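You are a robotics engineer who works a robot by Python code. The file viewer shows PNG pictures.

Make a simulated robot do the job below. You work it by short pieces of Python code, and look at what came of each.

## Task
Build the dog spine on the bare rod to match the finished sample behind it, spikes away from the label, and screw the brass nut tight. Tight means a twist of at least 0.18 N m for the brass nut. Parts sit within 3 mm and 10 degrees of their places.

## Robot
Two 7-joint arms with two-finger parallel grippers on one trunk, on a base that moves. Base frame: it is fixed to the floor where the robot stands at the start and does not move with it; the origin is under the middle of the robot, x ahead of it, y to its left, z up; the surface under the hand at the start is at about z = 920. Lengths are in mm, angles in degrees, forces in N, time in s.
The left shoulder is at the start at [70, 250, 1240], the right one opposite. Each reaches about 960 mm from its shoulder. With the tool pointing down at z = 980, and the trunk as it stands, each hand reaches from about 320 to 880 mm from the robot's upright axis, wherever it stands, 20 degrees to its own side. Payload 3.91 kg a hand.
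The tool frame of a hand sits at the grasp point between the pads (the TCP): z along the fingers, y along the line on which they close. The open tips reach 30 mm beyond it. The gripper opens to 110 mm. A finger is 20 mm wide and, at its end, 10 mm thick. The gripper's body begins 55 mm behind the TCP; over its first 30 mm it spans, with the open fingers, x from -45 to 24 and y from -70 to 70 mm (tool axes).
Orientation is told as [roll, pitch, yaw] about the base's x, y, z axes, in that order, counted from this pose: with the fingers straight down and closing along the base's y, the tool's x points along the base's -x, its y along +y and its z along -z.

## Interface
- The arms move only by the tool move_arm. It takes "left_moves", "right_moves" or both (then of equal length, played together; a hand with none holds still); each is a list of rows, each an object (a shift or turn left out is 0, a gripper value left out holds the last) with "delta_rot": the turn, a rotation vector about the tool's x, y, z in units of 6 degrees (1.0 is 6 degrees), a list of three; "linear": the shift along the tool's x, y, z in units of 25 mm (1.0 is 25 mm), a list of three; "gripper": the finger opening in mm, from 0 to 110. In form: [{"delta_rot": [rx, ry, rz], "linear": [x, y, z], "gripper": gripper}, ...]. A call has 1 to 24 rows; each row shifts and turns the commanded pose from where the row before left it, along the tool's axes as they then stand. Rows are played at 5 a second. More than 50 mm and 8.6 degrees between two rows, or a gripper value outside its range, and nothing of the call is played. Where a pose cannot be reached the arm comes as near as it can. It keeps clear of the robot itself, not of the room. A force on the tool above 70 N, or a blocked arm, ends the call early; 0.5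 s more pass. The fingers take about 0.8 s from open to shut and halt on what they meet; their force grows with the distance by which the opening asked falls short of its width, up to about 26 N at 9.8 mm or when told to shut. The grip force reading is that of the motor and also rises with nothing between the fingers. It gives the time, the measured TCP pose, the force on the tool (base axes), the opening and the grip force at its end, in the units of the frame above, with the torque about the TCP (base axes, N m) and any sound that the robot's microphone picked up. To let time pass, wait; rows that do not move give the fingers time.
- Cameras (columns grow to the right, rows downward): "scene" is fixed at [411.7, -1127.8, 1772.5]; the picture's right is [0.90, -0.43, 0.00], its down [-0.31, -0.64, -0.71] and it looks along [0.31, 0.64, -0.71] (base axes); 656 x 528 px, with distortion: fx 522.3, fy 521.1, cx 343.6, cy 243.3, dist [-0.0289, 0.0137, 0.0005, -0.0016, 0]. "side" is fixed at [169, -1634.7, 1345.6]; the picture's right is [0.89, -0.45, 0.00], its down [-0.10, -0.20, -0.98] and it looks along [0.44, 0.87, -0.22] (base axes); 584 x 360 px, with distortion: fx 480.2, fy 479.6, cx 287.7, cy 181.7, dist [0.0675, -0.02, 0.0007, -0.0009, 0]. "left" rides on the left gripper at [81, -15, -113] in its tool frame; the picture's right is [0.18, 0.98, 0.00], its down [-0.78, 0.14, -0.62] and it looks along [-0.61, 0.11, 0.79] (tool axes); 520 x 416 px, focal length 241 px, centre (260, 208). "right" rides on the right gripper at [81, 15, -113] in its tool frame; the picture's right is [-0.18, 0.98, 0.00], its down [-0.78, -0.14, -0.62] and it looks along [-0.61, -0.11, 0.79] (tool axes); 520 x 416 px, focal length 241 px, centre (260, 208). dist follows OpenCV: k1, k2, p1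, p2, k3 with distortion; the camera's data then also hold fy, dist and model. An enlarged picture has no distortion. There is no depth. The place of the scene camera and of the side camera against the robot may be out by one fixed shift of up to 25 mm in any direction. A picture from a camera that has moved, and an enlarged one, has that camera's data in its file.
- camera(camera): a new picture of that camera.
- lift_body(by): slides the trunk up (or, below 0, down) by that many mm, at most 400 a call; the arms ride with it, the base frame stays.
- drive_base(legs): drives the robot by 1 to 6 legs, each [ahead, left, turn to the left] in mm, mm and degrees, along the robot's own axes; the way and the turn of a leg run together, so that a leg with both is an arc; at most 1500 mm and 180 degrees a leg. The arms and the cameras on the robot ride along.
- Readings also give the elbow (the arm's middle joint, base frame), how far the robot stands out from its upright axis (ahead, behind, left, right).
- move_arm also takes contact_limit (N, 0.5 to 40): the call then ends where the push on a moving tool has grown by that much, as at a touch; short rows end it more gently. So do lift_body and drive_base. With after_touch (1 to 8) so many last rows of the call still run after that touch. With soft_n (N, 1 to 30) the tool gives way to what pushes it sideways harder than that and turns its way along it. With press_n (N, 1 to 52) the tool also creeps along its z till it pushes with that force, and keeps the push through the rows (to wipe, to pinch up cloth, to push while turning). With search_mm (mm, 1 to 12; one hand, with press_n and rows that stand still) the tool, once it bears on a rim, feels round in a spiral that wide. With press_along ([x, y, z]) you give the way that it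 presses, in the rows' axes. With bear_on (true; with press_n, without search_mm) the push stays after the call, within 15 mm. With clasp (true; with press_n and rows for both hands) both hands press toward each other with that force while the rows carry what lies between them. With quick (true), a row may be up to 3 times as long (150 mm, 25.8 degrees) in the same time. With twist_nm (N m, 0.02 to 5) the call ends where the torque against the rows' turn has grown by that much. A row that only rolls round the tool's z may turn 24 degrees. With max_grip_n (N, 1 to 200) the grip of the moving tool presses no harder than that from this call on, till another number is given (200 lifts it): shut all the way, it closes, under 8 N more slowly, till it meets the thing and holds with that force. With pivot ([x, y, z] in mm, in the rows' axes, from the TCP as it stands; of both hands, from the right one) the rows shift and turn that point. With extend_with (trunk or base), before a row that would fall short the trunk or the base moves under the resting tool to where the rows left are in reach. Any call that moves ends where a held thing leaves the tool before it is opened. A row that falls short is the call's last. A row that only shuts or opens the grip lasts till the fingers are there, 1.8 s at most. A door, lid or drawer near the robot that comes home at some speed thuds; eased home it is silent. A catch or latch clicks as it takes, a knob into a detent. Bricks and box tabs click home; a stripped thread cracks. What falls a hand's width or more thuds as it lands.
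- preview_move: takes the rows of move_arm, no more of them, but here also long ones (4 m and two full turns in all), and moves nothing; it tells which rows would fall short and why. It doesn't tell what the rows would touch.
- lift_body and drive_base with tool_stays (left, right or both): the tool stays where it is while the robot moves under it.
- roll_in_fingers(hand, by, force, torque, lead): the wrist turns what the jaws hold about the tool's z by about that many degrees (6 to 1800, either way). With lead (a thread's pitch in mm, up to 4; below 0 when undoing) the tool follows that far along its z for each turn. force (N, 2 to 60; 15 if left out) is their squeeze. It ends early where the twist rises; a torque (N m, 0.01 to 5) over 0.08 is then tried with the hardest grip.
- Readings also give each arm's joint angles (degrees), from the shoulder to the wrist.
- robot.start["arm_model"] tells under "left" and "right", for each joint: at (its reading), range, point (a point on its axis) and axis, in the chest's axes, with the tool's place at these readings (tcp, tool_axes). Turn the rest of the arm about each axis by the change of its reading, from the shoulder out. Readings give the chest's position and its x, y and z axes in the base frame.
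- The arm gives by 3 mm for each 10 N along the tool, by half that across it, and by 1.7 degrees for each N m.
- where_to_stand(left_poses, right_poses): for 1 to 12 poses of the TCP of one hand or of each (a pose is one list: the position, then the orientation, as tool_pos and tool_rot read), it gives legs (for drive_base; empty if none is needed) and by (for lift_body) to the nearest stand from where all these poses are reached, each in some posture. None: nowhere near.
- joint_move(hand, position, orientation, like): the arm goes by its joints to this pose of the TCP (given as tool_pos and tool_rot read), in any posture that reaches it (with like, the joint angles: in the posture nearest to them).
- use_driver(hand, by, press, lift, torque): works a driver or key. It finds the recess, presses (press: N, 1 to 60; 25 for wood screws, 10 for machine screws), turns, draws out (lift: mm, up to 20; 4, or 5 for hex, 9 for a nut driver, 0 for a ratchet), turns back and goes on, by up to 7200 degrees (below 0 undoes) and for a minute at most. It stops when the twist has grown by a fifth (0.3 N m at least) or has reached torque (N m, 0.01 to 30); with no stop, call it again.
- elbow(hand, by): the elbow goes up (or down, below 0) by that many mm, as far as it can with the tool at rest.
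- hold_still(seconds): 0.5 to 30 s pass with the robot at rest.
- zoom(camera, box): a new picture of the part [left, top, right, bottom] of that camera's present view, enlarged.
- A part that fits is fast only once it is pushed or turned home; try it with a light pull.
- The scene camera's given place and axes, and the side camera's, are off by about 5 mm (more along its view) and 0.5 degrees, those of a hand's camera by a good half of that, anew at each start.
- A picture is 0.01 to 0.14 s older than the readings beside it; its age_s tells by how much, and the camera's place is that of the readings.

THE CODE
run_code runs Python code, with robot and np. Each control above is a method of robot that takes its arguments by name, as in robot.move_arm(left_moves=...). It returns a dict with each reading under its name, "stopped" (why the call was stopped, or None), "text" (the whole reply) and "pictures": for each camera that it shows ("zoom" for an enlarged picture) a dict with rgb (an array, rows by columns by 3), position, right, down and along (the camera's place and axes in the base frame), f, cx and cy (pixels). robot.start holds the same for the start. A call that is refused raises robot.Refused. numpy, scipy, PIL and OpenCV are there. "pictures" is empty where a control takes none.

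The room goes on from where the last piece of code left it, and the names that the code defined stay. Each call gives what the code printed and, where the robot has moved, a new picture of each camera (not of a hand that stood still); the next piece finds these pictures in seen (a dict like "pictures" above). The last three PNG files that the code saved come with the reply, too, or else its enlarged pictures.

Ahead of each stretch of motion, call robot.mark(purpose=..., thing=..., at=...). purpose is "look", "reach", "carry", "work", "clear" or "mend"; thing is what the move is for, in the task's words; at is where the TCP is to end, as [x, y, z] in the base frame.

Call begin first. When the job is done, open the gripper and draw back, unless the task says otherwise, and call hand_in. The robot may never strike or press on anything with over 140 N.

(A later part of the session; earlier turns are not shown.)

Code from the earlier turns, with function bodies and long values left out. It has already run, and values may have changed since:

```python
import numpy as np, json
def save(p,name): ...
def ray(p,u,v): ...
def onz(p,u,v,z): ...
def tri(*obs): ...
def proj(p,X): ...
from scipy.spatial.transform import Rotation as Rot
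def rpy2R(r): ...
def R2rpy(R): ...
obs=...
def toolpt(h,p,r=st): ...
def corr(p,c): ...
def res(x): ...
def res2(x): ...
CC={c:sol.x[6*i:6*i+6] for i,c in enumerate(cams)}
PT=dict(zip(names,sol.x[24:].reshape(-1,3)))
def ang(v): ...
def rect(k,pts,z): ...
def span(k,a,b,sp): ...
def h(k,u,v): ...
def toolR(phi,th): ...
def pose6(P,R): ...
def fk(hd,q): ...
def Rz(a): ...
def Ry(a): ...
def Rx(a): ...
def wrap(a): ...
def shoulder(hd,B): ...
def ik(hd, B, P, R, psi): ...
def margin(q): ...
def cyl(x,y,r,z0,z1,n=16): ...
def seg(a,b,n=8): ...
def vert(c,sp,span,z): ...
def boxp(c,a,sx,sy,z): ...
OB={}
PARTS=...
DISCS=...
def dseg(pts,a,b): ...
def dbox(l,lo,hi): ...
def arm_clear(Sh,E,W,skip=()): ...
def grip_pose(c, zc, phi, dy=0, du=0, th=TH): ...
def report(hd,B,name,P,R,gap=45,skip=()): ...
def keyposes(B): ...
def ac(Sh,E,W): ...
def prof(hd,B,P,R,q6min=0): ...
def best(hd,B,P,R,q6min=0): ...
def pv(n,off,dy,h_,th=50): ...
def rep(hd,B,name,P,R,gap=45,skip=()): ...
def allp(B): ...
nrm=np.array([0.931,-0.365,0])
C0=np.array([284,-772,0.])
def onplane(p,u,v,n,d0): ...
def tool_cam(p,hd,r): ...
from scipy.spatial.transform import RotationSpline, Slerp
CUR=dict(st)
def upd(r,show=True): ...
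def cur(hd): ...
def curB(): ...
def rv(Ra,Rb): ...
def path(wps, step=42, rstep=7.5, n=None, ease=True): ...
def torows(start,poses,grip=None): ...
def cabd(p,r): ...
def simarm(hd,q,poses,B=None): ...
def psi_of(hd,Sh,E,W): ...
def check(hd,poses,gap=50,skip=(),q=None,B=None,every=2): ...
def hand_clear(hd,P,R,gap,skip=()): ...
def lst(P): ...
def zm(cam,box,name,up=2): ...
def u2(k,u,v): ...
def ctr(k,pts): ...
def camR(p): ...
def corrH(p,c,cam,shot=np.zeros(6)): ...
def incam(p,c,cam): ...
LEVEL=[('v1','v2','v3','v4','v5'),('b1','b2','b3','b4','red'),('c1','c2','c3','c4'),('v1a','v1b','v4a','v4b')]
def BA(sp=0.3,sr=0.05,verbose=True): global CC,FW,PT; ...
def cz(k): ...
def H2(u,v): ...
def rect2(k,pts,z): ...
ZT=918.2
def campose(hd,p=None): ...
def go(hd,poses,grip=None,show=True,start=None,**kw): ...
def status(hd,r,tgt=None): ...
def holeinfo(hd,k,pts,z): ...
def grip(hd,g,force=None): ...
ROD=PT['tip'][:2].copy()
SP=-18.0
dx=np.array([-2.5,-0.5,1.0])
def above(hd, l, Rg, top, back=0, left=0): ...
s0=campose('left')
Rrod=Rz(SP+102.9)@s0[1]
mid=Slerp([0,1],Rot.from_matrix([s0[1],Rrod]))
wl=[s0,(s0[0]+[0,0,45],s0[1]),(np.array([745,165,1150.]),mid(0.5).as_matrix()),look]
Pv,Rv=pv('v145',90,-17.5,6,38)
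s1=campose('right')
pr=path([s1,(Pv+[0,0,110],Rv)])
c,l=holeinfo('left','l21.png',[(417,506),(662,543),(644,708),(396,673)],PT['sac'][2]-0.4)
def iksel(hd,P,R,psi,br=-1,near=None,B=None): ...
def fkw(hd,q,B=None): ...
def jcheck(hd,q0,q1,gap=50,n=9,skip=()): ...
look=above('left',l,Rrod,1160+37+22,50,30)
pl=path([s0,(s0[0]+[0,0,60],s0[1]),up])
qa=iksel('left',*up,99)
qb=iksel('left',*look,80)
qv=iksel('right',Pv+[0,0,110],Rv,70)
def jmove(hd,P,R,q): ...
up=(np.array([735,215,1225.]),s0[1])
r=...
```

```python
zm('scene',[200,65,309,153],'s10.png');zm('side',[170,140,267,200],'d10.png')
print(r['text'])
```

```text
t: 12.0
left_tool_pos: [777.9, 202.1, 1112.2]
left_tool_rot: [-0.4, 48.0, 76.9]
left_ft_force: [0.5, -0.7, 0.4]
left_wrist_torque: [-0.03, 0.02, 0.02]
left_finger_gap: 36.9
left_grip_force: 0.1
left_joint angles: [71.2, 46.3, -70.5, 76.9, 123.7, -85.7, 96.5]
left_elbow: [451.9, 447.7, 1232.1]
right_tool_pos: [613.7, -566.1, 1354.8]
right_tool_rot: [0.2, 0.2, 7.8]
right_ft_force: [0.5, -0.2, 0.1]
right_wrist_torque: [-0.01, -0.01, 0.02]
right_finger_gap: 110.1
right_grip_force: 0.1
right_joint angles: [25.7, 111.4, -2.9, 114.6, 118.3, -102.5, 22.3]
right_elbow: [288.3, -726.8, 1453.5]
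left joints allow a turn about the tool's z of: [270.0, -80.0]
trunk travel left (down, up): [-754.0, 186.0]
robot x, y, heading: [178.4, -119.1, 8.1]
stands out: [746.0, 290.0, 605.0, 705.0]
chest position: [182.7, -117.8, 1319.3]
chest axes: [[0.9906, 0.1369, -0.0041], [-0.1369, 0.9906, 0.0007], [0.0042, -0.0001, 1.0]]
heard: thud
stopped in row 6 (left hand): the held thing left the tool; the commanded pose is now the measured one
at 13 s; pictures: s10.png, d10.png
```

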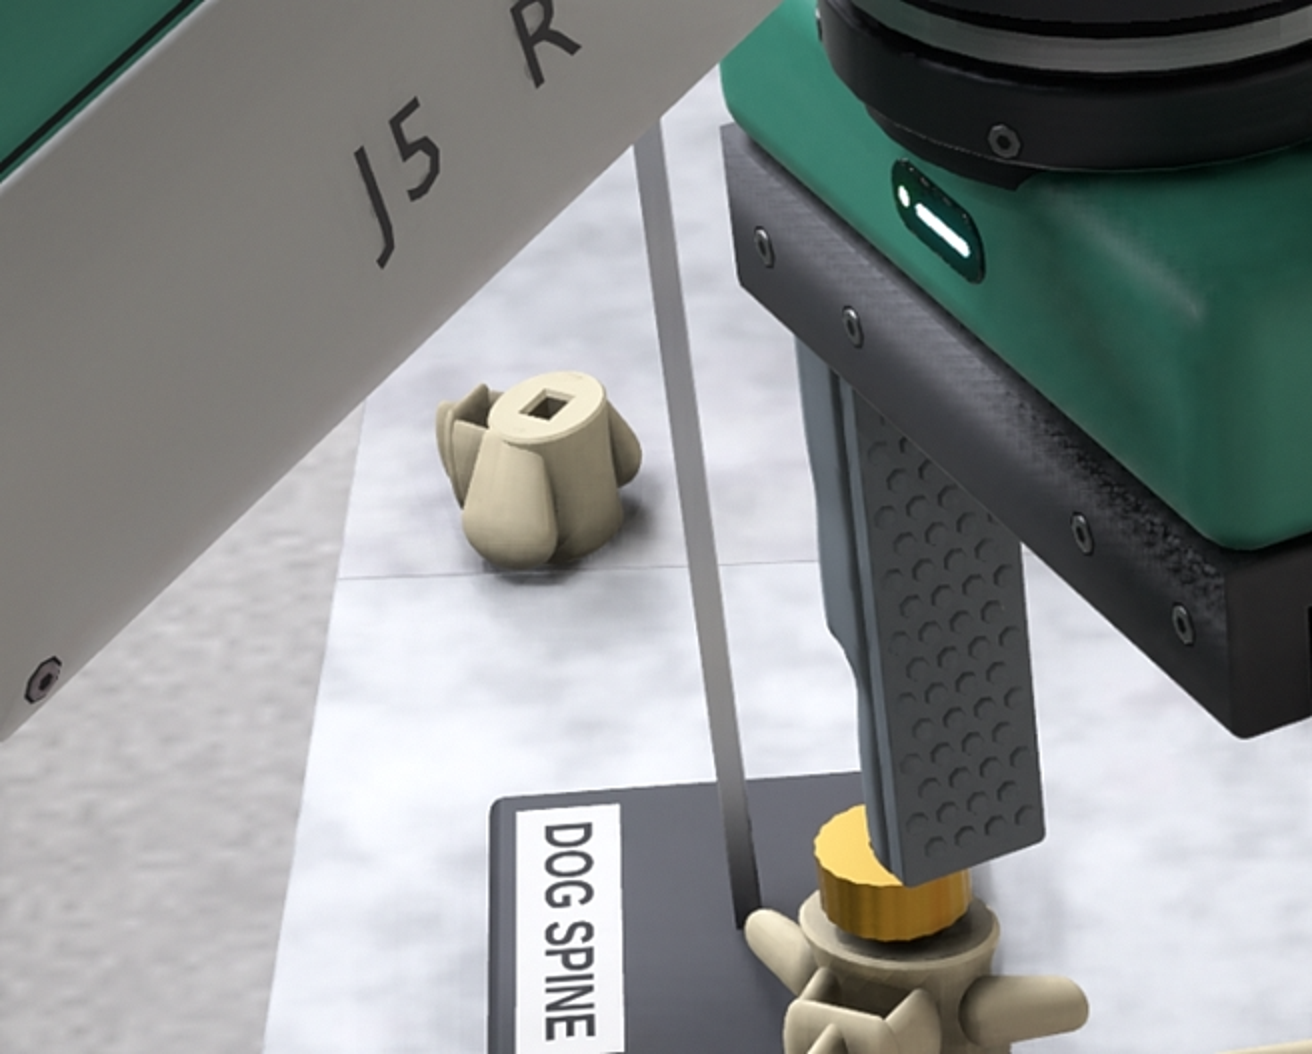

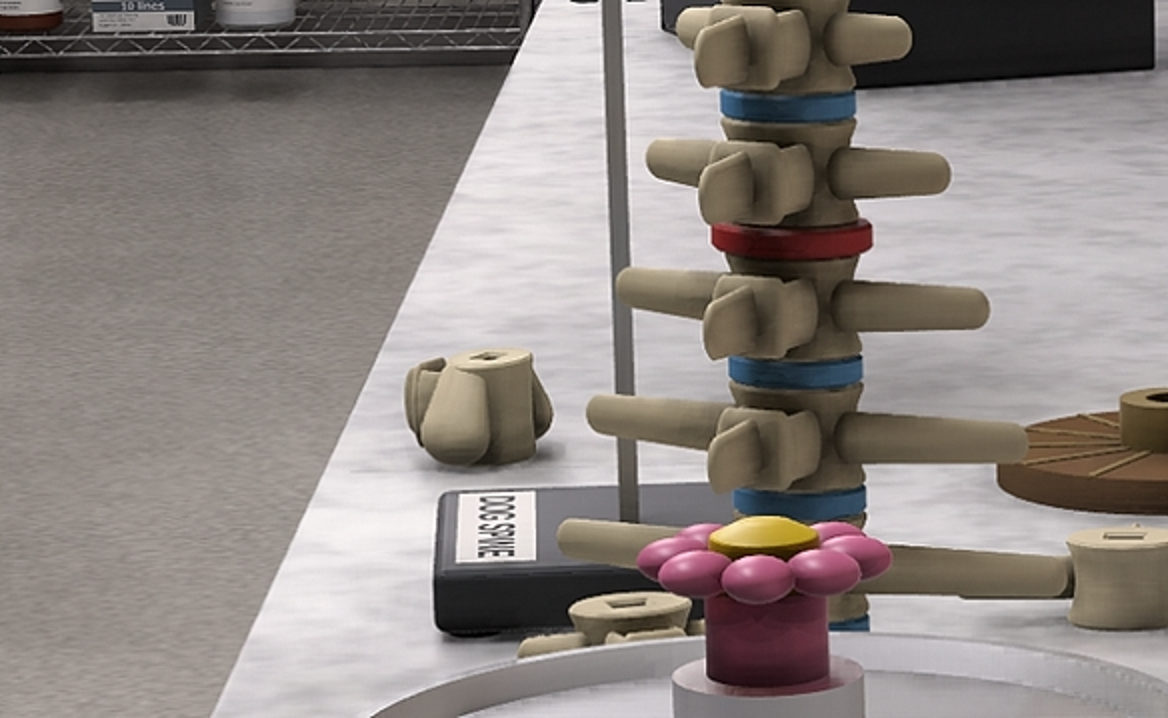

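```python
P_,e=tri(h('s10.png',547,405),h('d10.png',487,357));print(P_,e)
cs=rect2('s10.png',[(519,409),(546,389),(575,399),(547,421)],954.8)
print('n',(cs-C0)@nrm,'edge',[ (onz(*h('s10.png',u,v),ZT)-C0)@nrm for u,v in [(337,578),(362,410),(265,1040)]])
print('ridge',tri(h('s10.png',440,415),h('d10.png',408,385)),'alae',tri(h('s10.png',640,452),h('d10.png',552,415)))
# sacrum profile, from the earlier pictures of the upright part (dorsal u, lateral w, height)
def loc(X,c=np.array([787.6,187.8,ZT]),sp=-102.7): return (Rz(sp).T@(X-c)).round(1)
for n,o in dict(lamL=[('l10.png',392,243),('l13.png',447,229)],lamR=[('l10.png',625,226),('l13.png',635,243)],pedL=[('l10.png',405,267),('l13.png',440,258)],pedR=[('l10.png',620,256),('l13.png',632,272)],ridge=[('l10.png',535,141),('l13.png',540,153)]).items():
    X,e=tri(*[h(*a) for a in o]);print(n,loc(X),np.round(e,1))
for n,uv in dict(arch_l=(577,535),arch_r=(676,545),ridge_top=(628,519),ridge_bot=(638,612)).items():
    for du in (24,34): 
        d=Rz(-102.7)@[1,0,0];print(n,du,loc(onplane(*h('s6.png',*uv),d,np.array([787.6,187.8,0])@d+du)),end=' ')
    print()
```

```text
[749.52 262.04 953.84] [0.2498937496920617, 0.24989374969209688]
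s10.png c [749.35 260.49 954.8 ] a 11.71 36.1 b 9.56 -59.9
n 56.38344010183986 edge [np.float64(-0.25835149582514066), np.float64(-0.5912848176623496), np.float64(-0.202848827759971)]
ridge (array([729.26, 291.58, 940.78]), [0.17616990218650022, 0.1761699021864237]) alae (array([774.67, 271.67, 929.29]), [0.22369695326797956, 0.22369695326759215])
lamL [23.3  7.4 34.8] [0.9 0.9]
lamR [24.1 -9.1 32.9] [0.8 0.8]
pedL [21.7  7.7 32.2] [0.7 0.7]
pedR [21.5 -8.9 33.3] [0.8 0.8]
ridge [32.5 -0.7 29.8] [0.8 0.8]
arch_l 24 [ 24.  -11.7  27.7] arch_l 34 [ 34.  -12.2  33.7] 
arch_r 24 [24.  12.  21.7] arch_r 34 [34.  11.3 27.7] 
ridge_top 24 [24.   1.1 30.4] ridge_top 34 [34.   0.4 36.4] 
ridge_bot 24 [24.   0.8  4.3] ridge_bot 34 [34.   0.2 10.5]
at 13 s; pictures: none, as the robot has not moved
```

```python
FL=np.diag([-1.,-1,1])   # half roll about the tool's z
def dors(c,sp,zc,ut,th,camup=False):
    # tool comes from the spike's side, leaning th; middle of the fingertip edge at dorsal distance ut, height zc
    R=toolR(sp+180,th)
    if not camup: R=R@FL
    return np.array([c[0],c[1],zc])+Rz(sp)@[ut,0,0]-30*R[:,2],R
def lsq(hd,name,P,R,psis=range(30,181,15),B=None):
    print(name,P.round(0),hand_clear(hd,P,R,30,('rod',)))
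    for psi in psis:
        o=[(q.round(0).astype(int).tolist(),arm_clear(Sh,E,W),round(min(cabd(W,52),cabd(E,62),cabd((E+W)/2,50)))) for q,Sh,E,W in ik(hd,B or curB(),P,R,psi) if margin(q)>2 and q[0]>0]
        if o: print('  ',psi,*o)
cS=np.array([749.4,261.0]);spS=123
lsq('left','pick camup',*dors(cS,spS,ZT+19,16.5,84,True))
cD=np.array([738,262.])
for sp in (140,158):
    lsq('left',f'set {sp}',*dors(cD,sp,ZT+17,16.5,96),psis=range(45,136,30))
    lsq('left',f'regrip {sp}',*dors(cD,sp,ZT+12,18,30),psis=range(45,136,30))
for hd in('left','right'):
    for z in (953,1182): lsq(hd,f'rod {hd} {z}',*dors(ROD,SP,z,18,28),psis=range(30,121,15))
```

```text
pick camup [724. 300. 940.] (147, 'rodbase')
   45 ([79, 54, -135, 76, -136, -60, 28], (300, 'rodbase'), 546) ([79, 54, -135, 76, 44, 60, -152], (300, 'rodbase'), 546)
   60 ([65, 59, -112, 76, -152, -54, 38], (300, 'rodbase'), 568) ([65, 59, -112, 76, 28, 54, -142], (300, 'rodbase'), 568)
   75 ([48, 61, -84, 76, 9, 51, -131], (300, 'rodbase'), 568)
   90 ([31, 58, -58, 76, -10, 51, -119], (300, 'rodbase'), 568)
   105 ([20, 52, -37, 76, 152, -54, 73], (300, 'rodbase'), 568) ([20, 52, -37, 76, -28, 54, -107], (300, 'rodbase'), 568)
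   120 ([14, 44, -20, 76, 135, -60, 82], (300, 'rodbase'), 568) ([14, 44, -20, 76, -45, 60, -98], (300, 'rodbase'), 568)
   135 ([11, 35, -6, 76, 121, -68, 88], (300, 'rodbase'), 568) ([11, 35, -6, 76, -59, 68, -92], (300, 'rodbase'), 568)
   150 ([11, 26, 6, 76, 108, -77, 93], (295, 'rodbase'), 568) ([11, 26, 6, 76, -72, 77, -87], (295, 'rodbase'), 568)
   165 ([13, 17, 17, 76, 96, -86, 95], (283, 'rodbase'), 568) ([13, 17, 17, 76, -84, 86, -85], (283, 'rodbase'), 568)
   180 ([16, 9, 29, 76, 84, -96, 95], (262, 'rodbase'), 568) ([16, 9, 29, 76, -96, 96, -85], (262, 'rodbase'), 568)
set 140 [703. 292. 932.] (137, 'rodbase')
   45 ([70, 56, -132, 84, 68, 65, 6], (276, 'rodbase'), 595)
   75 ([34, 61, -77, 84, -142, -48, -159], (276, 'rodbase'), 632) ([34, 61, -77, 84, 38, 48, 21], (276, 'rodbase'), 632)
   105 ([7, 50, -31, 84, -4, 42, 49], (276, 'rodbase'), 632)
regrip 140 [713. 283. 956.] (134, 'rodbase')
   75 ([80, 64, -108, 102, 85, -35, -10], (245, 'rodbase'), 409) ([80, 64, -108, 102, -95, 35, 170], (245, 'rodbase'), 409)
   105 ([34, 58, -47, 102, 71, -59, -17], (245, 'rodbase'), 409) ([34, 58, -47, 102, -109, 59, 163], (245, 'rodbase'), 409)
   135 ([17, 39, -14, 102, 57, -81, -28], (245, 'rodbase'), 409) ([17, 39, -14, 102, -123, 81, 152], (245, 'rodbase'), 409)
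set 158 [695. 279. 932.] (129, 'rodbase')
   45 ([71, 56, -135, 95, -86, -68, 163], (240, 'rodbase'), 591) ([71, 56, -135, 95, 94, 68, -17], (240, 'rodbase'), 591)
   75 ([32, 62, -79, 95, -108, -45, 167], (240, 'rodbase'), 640) ([32, 62, -79, 95, 72, 45, -13], (240, 'rodbase'), 640)
   105 ([0, 50, -32, 95, -147, -27, -170], (240, 'rodbase'), 640) ([0, 50, -32, 95, 33, 27, 10], (240, 'rodbase'), 640)
regrip 158 [707. 274. 956.] (128, 'rodbase')
   75 ([81, 64, -110, 108, 61, -37, 28], (223, 'rodbase'), 413) ([81, 64, -110, 108, -119, 37, -152], (223, 'rodbase'), 413)
   105 ([32, 59, -48, 108, 56, -59, 11], (223, 'rodbase'), 413) ([32, 59, -48, 108, -124, 59, -169], (223, 'rodbase'), 413)
   135 ([14, 38, -15, 108, 46, -79, -6], (223, 'rodbase'), 413)
rod left 953 [756.  34. 979.] (7, 'rodbase')
   45 ([98, 2, -137, 67, 133, -79, -160], (18, 'rod'), 199) ([98, 2, -137, 67, -47, 79, 20], (18, 'rod'), 199)
   60 ([92, 7, -123, 67, 120, -86, -155], (14, 'rod'), 219) ([92, 7, -123, 67, -60, 86, 25], (14, 'rod'), 219)
   75 ([85, 11, -110, 67, 107, -94, -152], (9, 'rod'), 242) ([85, 11, -110, 67, -73, 94, 28], (9, 'rod'), 242)
   90 ([77, 13, -95, 67, 95, -102, -150], (4, 'rod'), 247) ([77, 13, -95, 67, -85, 102, 30], (4, 'rod'), 247)
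   105 ([69, 12, -81, 67, 83, -111, -150], (-1, 'rod'), 247) ([69, 12, -81, 67, -97, 111, 30], (-1, 'rod'), 247)
rod left 1182 [ 756.   34. 1208.] (236, 'rodbase')
   30 ([124, 0, -143, 73, 152, -90, -167], (195, 'rod'), 19) ([124, 0, -143, 73, -28, 90, 13], (195, 'rod'), 19)
   45 ([118, 6, -130, 73, 141, -95, -160], (192, 'rod'), 19) ([118, 6, -130, 73, -39, 95, 20], (192, 'rod'), 19)
   60 ([111, 11, -117, 73, 130, -101, -153], (187, 'rod'), 19) ([111, 11, -117, 73, -50, 101, 27], (187, 'rod'), 19)
   75 ([103, 14, -103, 73, 120, -109, -148], (178, 'rod'), 19) ([103, 14, -103, 73, -60, 109, 32], (178, 'rod'), 19)
rod right 953 [756.  34. 979.] (7, 'rodbase')
   45 ([96, -5, -136, 60, 154, -65, -118], (65, 'rod'), 70) ([96, -5, -136, 60, -26, 65, 62], (65, 'rod'), 70)
   60 ([91, 0, -123, 60, 138, -70, -111], (67, 'rod'), 96) ([91, 0, -123, 60, -42, 70, 69], (67, 'rod'), 96)
   75 ([84, 3, -110, 60, 124, -75, -106], (39, 'sample'), 136) ([84, 3, -110, 60, -56, 75, 74], (39, 'sample'), 136)
   90 ([77, 5, -96, 60, 110, -82, -102], (3, 'sample'), 180) ([77, 5, -96, 60, -70, 82, 78], (3, 'sample'), 180)
   105 ([70, 4, -82, 60, 97, -90, -100], (-36, 'sample'), 225) ([70, 4, -82, 60, -83, 90, 80], (-36, 'sample'), 225)
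   120 ([63, 3, -69, 60, 85, -98, -100], (-53, 'sample'), 247) ([63, 3, -69, 60, -95, 98, 80], (-53, 'sample'), 247)
rod right 1182 [ 756.   34. 1208.] (236, 'rodbase')
   30 ([122, -6, -140, 66, -7, 77, 60], (195, 'rod'), 19)
   45 ([116, 0, -128, 66, 159, -79, -111], (195, 'rod'), 7) ([116, 0, -128, 66, -21, 79, 69], (195, 'rod'), 7)
   60 ([110, 4, -115, 66, 146, -83, -104], (195, 'rod'), 5) ([110, 4, -115, 66, -34, 83, 76], (195, 'rod'), 5)
   75 ([102, 6, -102, 66, 133, -89, -97], (171, 'sample'), 17) ([102, 6, -102, 66, -47, 89, 83], (171, 'sample'), 17)
   90 ([94, 7, -88, 66, 121, -96, -92], (129, 'sample'), 19) ([94, 7, -88, 66, -59, 96, 88], (129, 'sample'), 19)
   105 ([86, 6, -74, 66, 109, -103, -88], (80, 'sample'), 19) ([86, 6, -74, 66, -71, 103, 92], (80, 'sample'), 19)
   120 ([79, 3, -61, 66, 97, -112, -86], (30, 'sample'), 19) ([79, 3, -61, 66, -83, 112, 94], (30, 'sample'), 19)
at 13 s; pictures: none, as the robot has not moved
```

```python
Pf,Rf=dors(cS,126,ZT+19,17,86,True)
pre=(Pf-32*Rf[:,2]+[0,0,8],Rf)
s0=cur('left')
mid=(np.array([715,300,1020.]),Slerp([0,1],Rot.from_matrix([s0[1],Rf]))(0.7).as_matrix())
pl=path([s0,mid,pre],step=36)
OB['sac']=cyl(749.4,261,20,920,955)
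check('left',pl,40,every=2)
print(robot.preview_move(left_moves=torows(s0,pl))['text'])
robot.mark(purpose='mend',thing='fallen sacrum: grip its arch to turn it upright',at=lst(Pf))
r=go('left',pl,grip=42,start=s0)
zm('left',[180,90,340,218],'l24.png');zm('scene',[190,60,299,148],'s11.png')
```

```text
0 [ 770.  213. 1108.] hand (132, 'sac') arm (235, 'sac') cab 220 psi 102 [ 69  48 -70  78 125 -83  96] err 0.0
2 [ 746.  250. 1084.] hand (106, 'sac') arm (211, 'sac') cab 282 psi 100 [ 60  56 -65  83 132 -73  93] err 0.0
4 [ 726.  280. 1051.] hand (76, 'sac') arm (194, 'sac') cab 349 psi 96 [ 49  62 -61  85 142 -62  86] err 0.0
6 [ 713.  305. 1011.] hand (41, 'sac') arm (190, 'sac') cab 418 psi 92 [ 36  64 -56  84 156 -55  75] err 0.0
8 [704. 322. 960.] hand (30, 'sac') arm (195, 'sac') cab 488 psi 95 [ 21  59 -43  80 162 -52  67] err 0.0
9 [703. 325. 950.] hand (33, 'sac') arm (197, 'sac') cab 502 psi 97 [ 18  57 -39  79 162 -52  66] err 0.0
every row is in reach
t 16.1 stop: None | P [702.4  324.74 950.51] read [701.7 325.1 950.4] F [-0.3, -0.2, 0.6] T [0.0, -0.01, 0.01] gap 42.5 0.1
   err cam [-0.65 -0.05  0.98] [0.2  0.09 0.08] err read [-1.35  0.31  0.88] [0.17 0.1  0.1 ]
   q [12.6, 54.4, -29.8, 79.8, 154.7, -53.8, 71.1] psi 104 E [ 236.4  462.8 1087.1] arm (197, 'sac') chest [181.1, -117.8, 1317.2]
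at 16 s; pictures: scene, left, side, l24.png, s11.png
```

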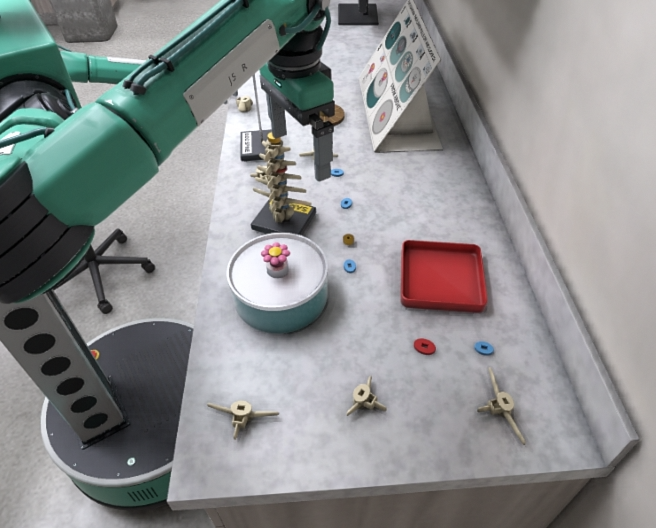

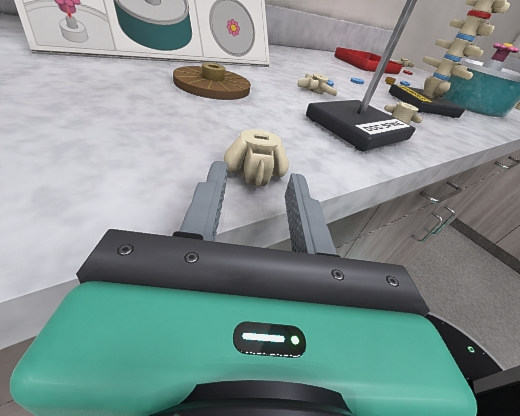

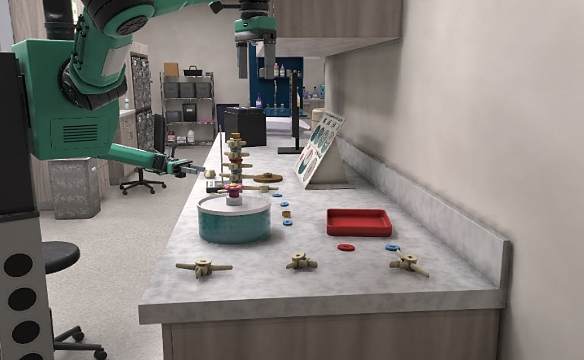

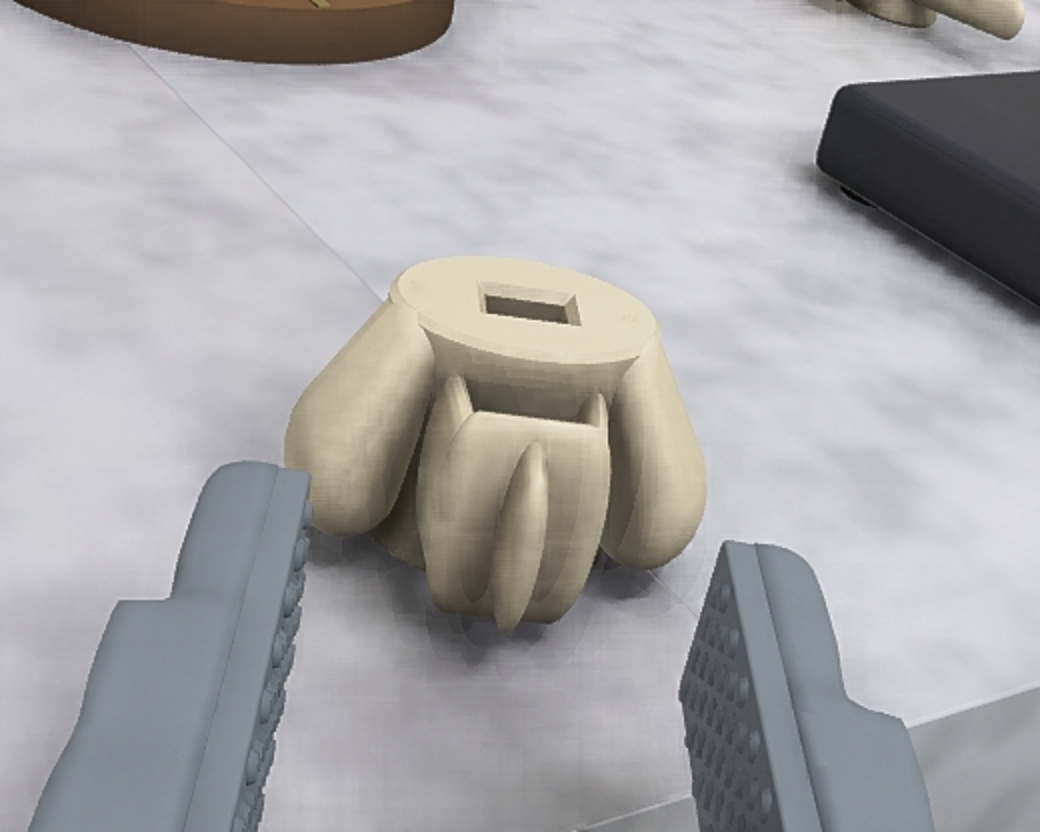

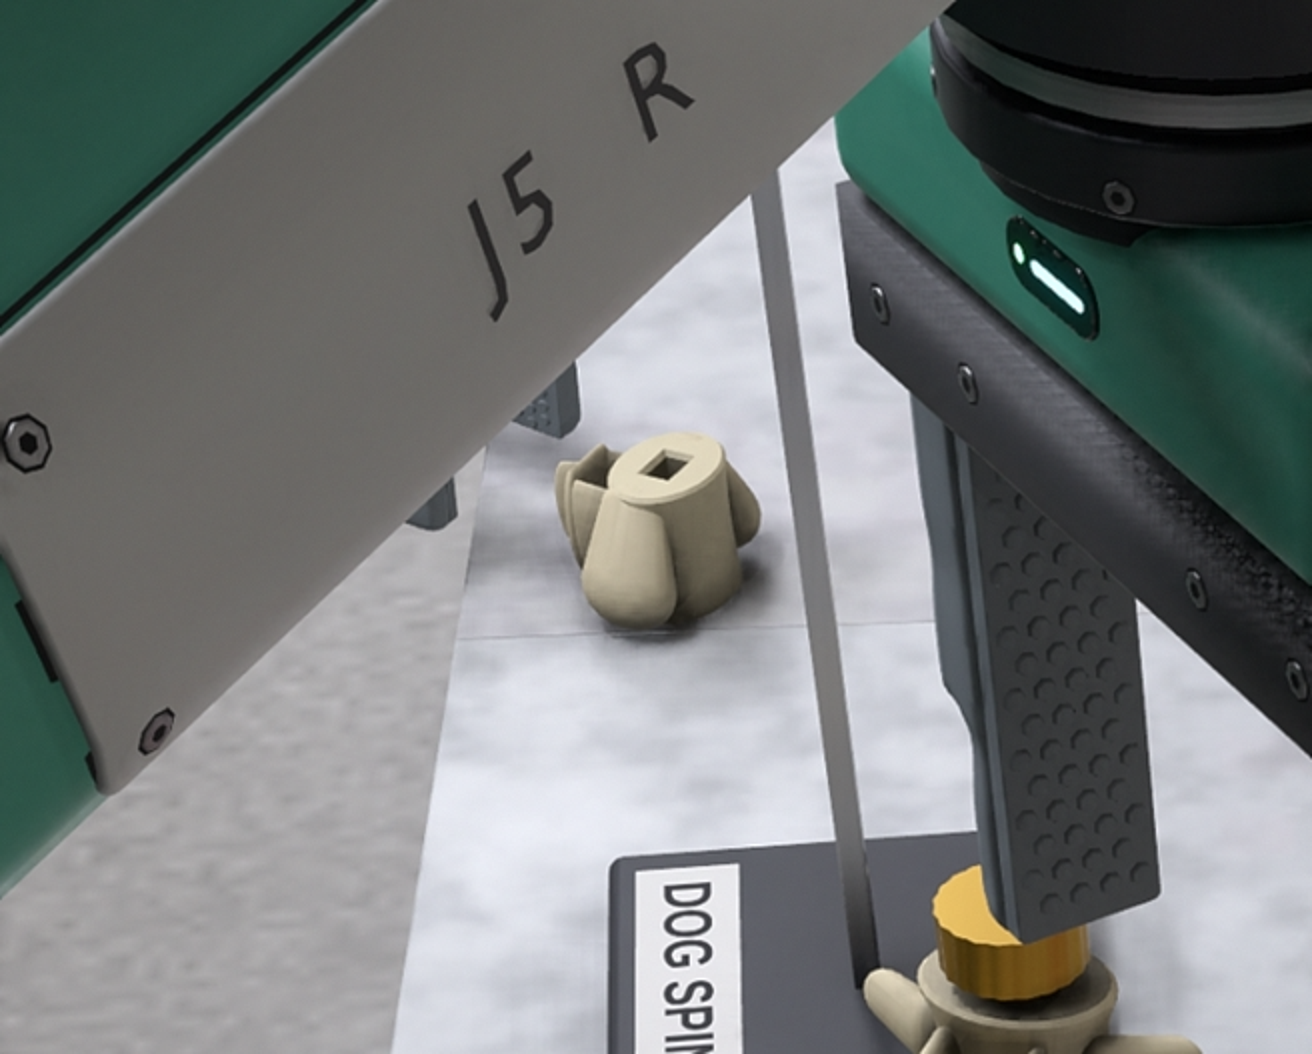

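```python
zm('left',[335,85,422,155],'l25.png');zm('left',[285,50,372,120],'l26.png')
X,e=tri(h('l24.png',529.5,303),h('s10.png',547,405),h('d10.png',487,357));print(X,e)
c=rect2('l24.png',[(479,281),(576,293),(582,326),(481,313)],X[2])
print('lamina',ang(onz(*h('l24.png',475,411),951.5)-onz(*h('l24.png',600,427),951.5)),onz(*h('l24.png',537,419),951.5))
```

```text
[749.   258.95 955.43] [1.0837352672577159, 0.0862378820758404, 1.1556805777799788]
l24.png c [750.6  257.3  955.43] a 13.08 -137.5 b 9.18 129.9
lamina 40.69609285329739 [735.94 274.32 951.5 ]
at 16 s; pictures: l25.png, l26.png
```

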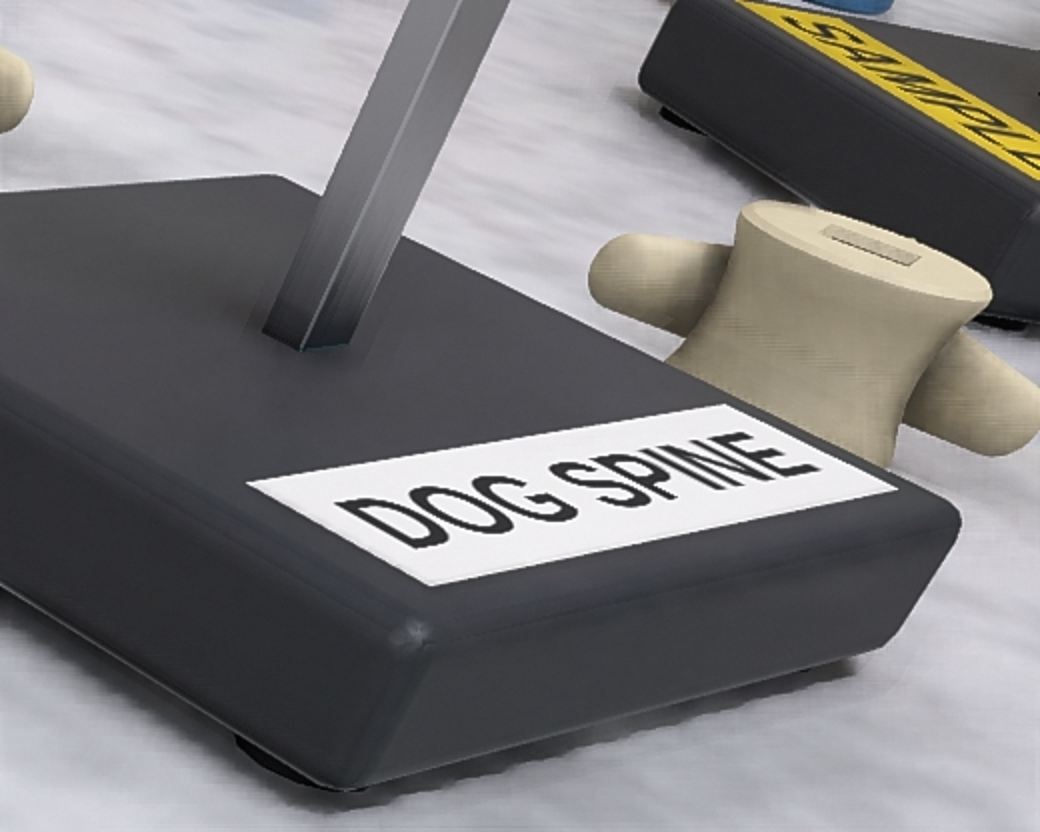

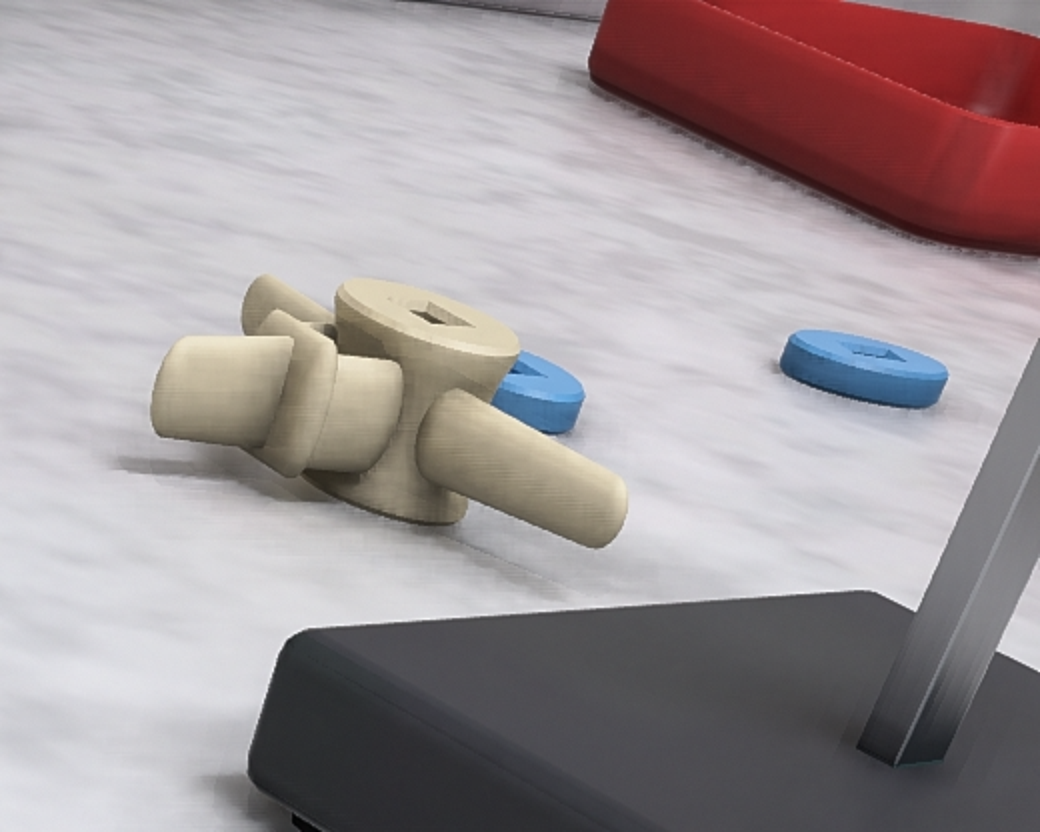

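```python
obs['c1']+=[u2('l25.png',430,586)];obs['c2']+=[u2('l25.png',246,482)];obs['c3']+=[u2('l25.png',898,489)];obs['c4']+=[u2('l25.png',726,404)]
obs['v5']+=[u2('l25.png',871,246)];obs['v4']+=[u2('l26.png',432,312)];obs['b3']+=[u2('l26.png',874,351)]
obs['sac2']=[u2('l24.png',529.5,303),u2('s10.png',547,405),u2('d10.png',487,357)]
obs['f1']=[u2('l11.png',428,415),u2('l14.png',429,391),u2('l25.png',262,331)]
obs['f2']=[u2('l11.png',470,420),u2('l14.png',463,398),u2('l25.png',301,350)]
obs['f3']=[u2('l11.png',477,369),u2('l25.png',349,343)]
LEVEL.append(('sac','sac2'));LEVEL.append(('f1','f2','f3'))
BA(0.9,0.1)
print();c=rect2('l24.png',[(479,281),(576,293),(582,326),(481,313)],PT['sac2'][2])
```

```text
cost 29.853925061294557 {'sc': array([ -6.66,  -7.03, -15.97,  -0.29,   0.04,   0.1 ]), 'sd': array([ -5.01,   4.73, -17.42,   0.54,   0.09,  -0.  ]), 'L': array([ 5.62,  0.93, -2.33,  0.08,  0.18, -0.08]), 'R': array([-1.19, -2.61,  1.3 , -0.12, -0.3 , -0.25])} [9.73 0.44]
[[-0.25 -0.06  0.65  0.   -0.02 -0.01]
 [ 0.02  0.79  0.24  0.04 -0.01  0.04]
 [-0.32 -0.04  0.52  0.05 -0.02 -0.04]
 [-0.59  0.31 -0.44  0.01  0.03  0.01]
 [ 0.23 -1.01 -0.36 -0.05  0.02  0.06]
 [ 0.95  0.01 -0.5   0.01 -0.07  0.02]]
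[('v4b', 'l5.png', [0.5, -1.4]), ('f1.png', [-0.0, -0.8]), ('f1.png', [-0.1, 0.6]), ('f2.png', [0.4, 0.3]), ('f2.png', [0.9, 0.8]), ('l12.png', [0.1, -0.4]), ('l12.png', [-0.2, -0.1]), ('l12.png', [0.4, -2.0]), ('f3.png', [0.2, -0.0]), ('f3.png', [0.7, 0.1]), ('f4.png', [-0.9, 0.3]), ('f4.png', [-0.8, -0.6])]
tip [ 725.87   43.72 1160.17]; c1 [690.99 107.93 941.71]; c2 [713.75 100.73 941.74]; c3 [660.42  12.93 941.6 ]; c4 [682.97   5.63 941.67]; snut [ 667.69 -265.72 1163.13]; v4 [845.47 -66.24 945.97]; v5 [683.34 -80.66 945.94]; v1 [ 432.88 -685.02  946.04]; v1a [ 382.88 -647.99  932.84]; v1b [ 487.5  -715.69  932.79]; v2 [ 626.59 -747.3   946.03]; v3 [ 838.97 -866.92  945.81]; b1 [ 882.13 -754.27  925.94]; b4 [ 860.75 -147.7   925.75]; wheel [944.62 118.67 947.35]; v4a [797.45 -46.59 932.85]; v4b [891.32 -94.34 933.04]; sac [788.19 187.87 955.44]; red [ 783.14 -702.46  925.95]; b2 [ 746.11 -457.64  925.96]; b3 [ 829.72 -268.61  925.95]; nut [ 776.91 -388.35  934.02]; sac2 [749.3  258.85 955.56]; f1 [730.38  47.72 941.47]; f2 [724.69  49.71 941.57]; f3 [721.55  41.24 941.77]; 
l24.png c [750.52 257.45 955.56] a 13.1 -137.6 b 9.18 129.9
at 16 s; pictures: none, as the robot has not moved
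```

```python
ZT=919.4;ROD=np.array([725.9,44.0]);SP=-17.9
def est(hd):
    Pc,Rc=campose(hd);Pt,Rt=cur(hd);return 0.4*Pc+0.6*Pt,Rot.from_matrix([Rc,Rt]).mean().as_matrix()
cS=np.array([750.0,258.0]);spS=131
Pf,Rf=dors(cS,spS,ZT+18.5,16.5,86,True)
s0=est('left')
pl=path([s0,(Pf-12*Rf[:,2]+[0,0,1],Rf),(Pf,Rf)],step=10)
r=go('left',pl,grip=38,start=s0,contact_limit=4)
zm('left',[200,120,330,224],'l27.png');zm('side',[165,140,262,200],'d11.png')
```

```text
t 18.8 stop: None | P [720.36 293.1  940.93] read [719.8 293.7 939.7] F [0.9, 1.2, 0.7] T [-0.01, 0.02, -0.04] gap 38.3 0.0
   err cam [0.82 0.06 0.93] [ 0.06 -0.29 -0.14] err read [ 0.26  0.66 -0.29] [ 0.04 -0.21 -0.21]
   q [8.6, 46.3, -21.0, 82.5, 142.9, -48.2, 77.3] psi 115 E [ 236.2  431.3 1045. ] arm (161, 'sac') chest [181.4, -118.3, 1318.4]
at 19 s; pictures: scene, left, side, l27.png, d11.png
```

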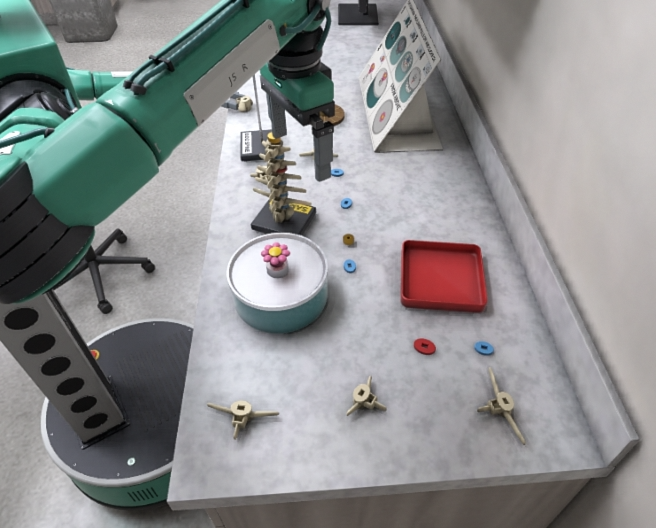

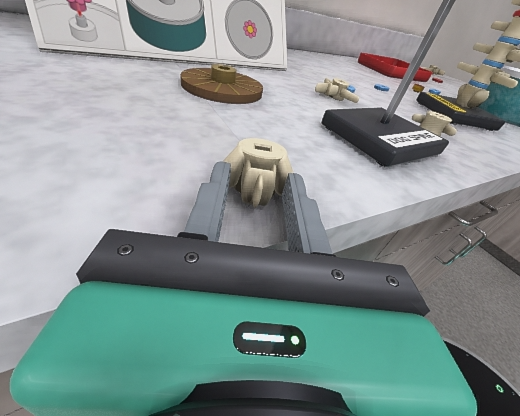

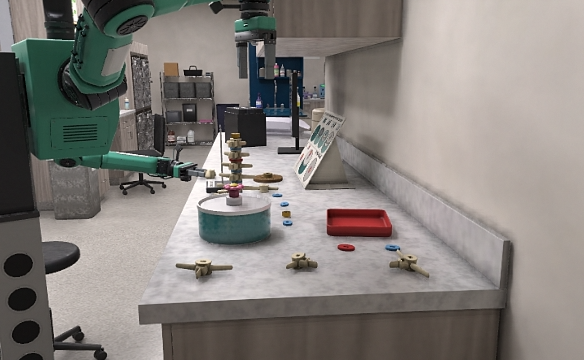

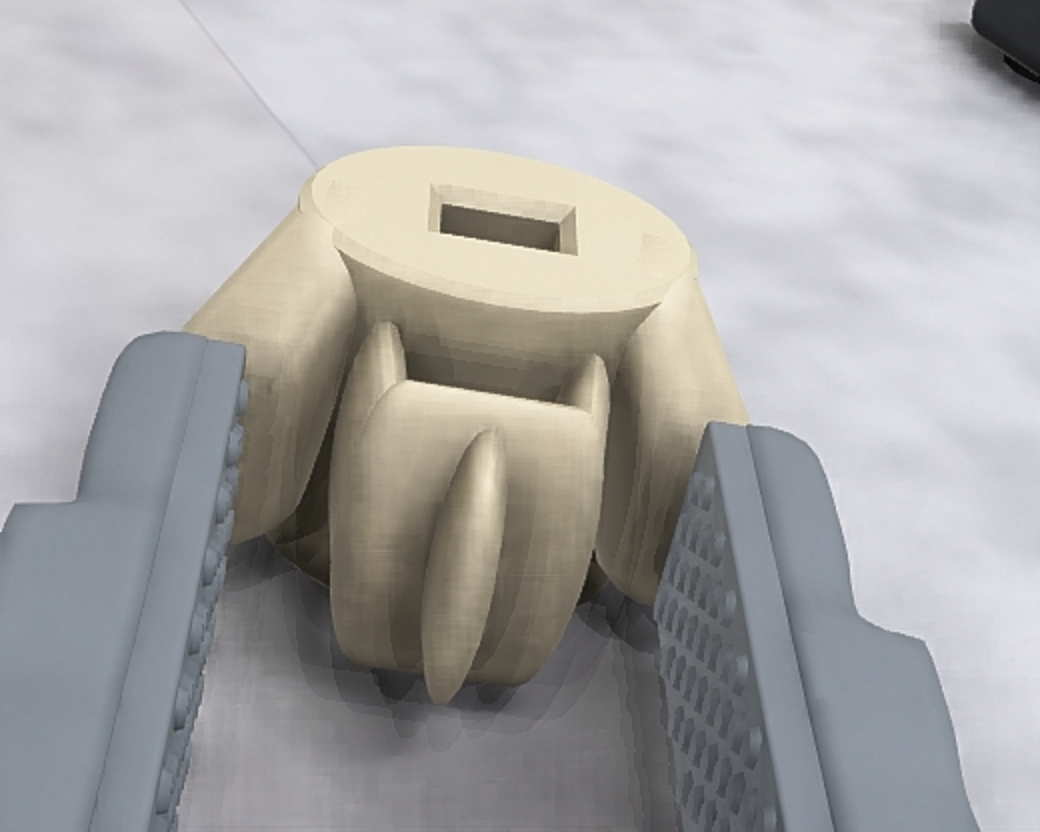

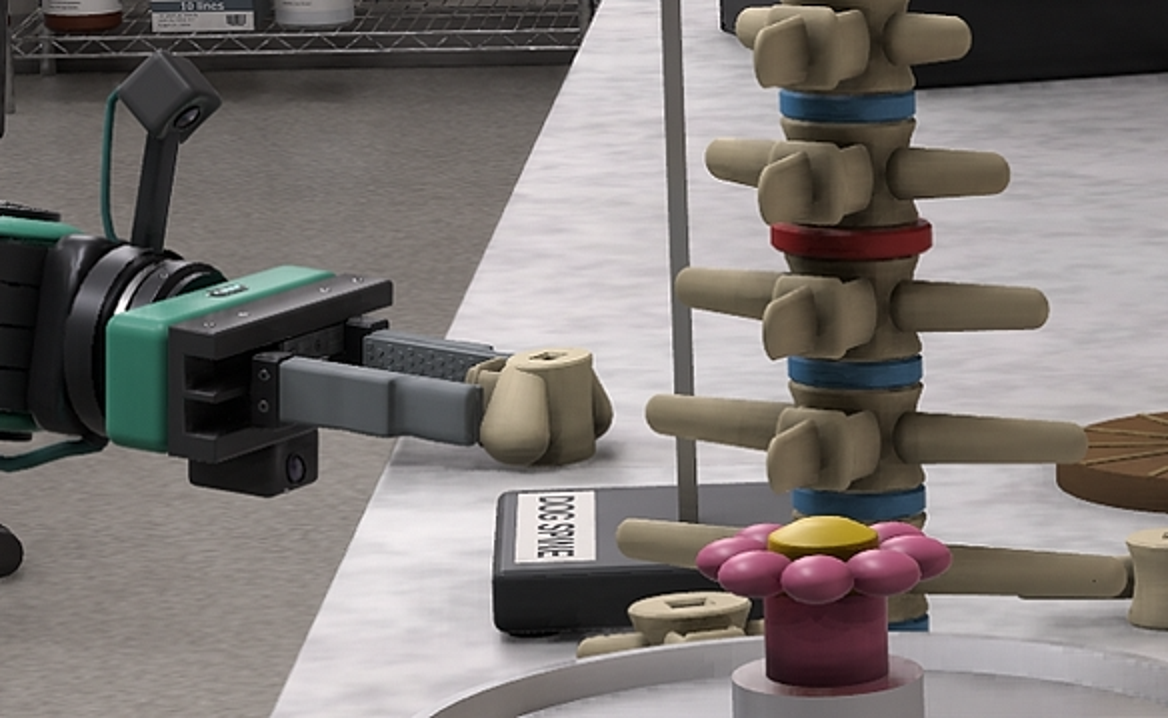

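```python
r=grip('left',0,22)
zm('left',[200,120,330,224],'l28.png')
s0=(Pf,Rf)
r=go('left',[(Pf+[0,0,3],Rf),(Pf+[0,0,5],Rf)],start=s0)
zm('left',[200,120,330,224],'l29.png')
r=upd(robot.hold_still(seconds=1.5),False);status('left',r)
zm('left',[200,120,330,224],'l30.png')
```

```text
t 19.7 stop: None | P [720.43 293.42 939.24] read [719.4 294.  939.4] F [-0.2, -0.4, -0.5] T [0.0, 0.03, 0.02] gap 21.7 19.9
   q [8.5, 46.4, -21.0, 82.5, 142.9, -48.2, 77.5] psi 115 E [ 234.9  428.8 1043.3] arm (161, 'sac') chest [181.4, -118.2, 1318.4]
t 20.6 stop: None | P [718.96 293.64 946.11] read [720.5 293.7 945.1] F [0.7, 0.4, -0.6] T [0.03, -0.02, 0.05] gap 21.7 20.2
   err cam [-0.59  0.6   1.12] [ 0.09 -0.03 -0.14] err read [0.96 0.66 0.11] [ 0.12  0.02 -0.1 ]
   q [8.4, 46.8, -20.9, 83.4, 142.8, -47.7, 78.1] psi 115 E [ 233.7  430.3 1045.4] arm (162, 'sac') chest [181.5, -118.2, 1318.4]
t 22.1 stop: None | P [718.86 293.61 946.14] read [720.4 293.6 945.2] F [0.3, -0.1, -1.8] T [0.03, -0.01, -0.01] gap 21.7 19.9
   q [8.4, 46.8, -20.9, 83.4, 142.8, -47.7, 78.0] psi 115 E [ 233.7  430.3 1045.4] arm (162, 'sac') chest [181.5, -118.2, 1318.4]
at 22 s; pictures: scene, left, side, l28.png, l29.png, l30.png
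```

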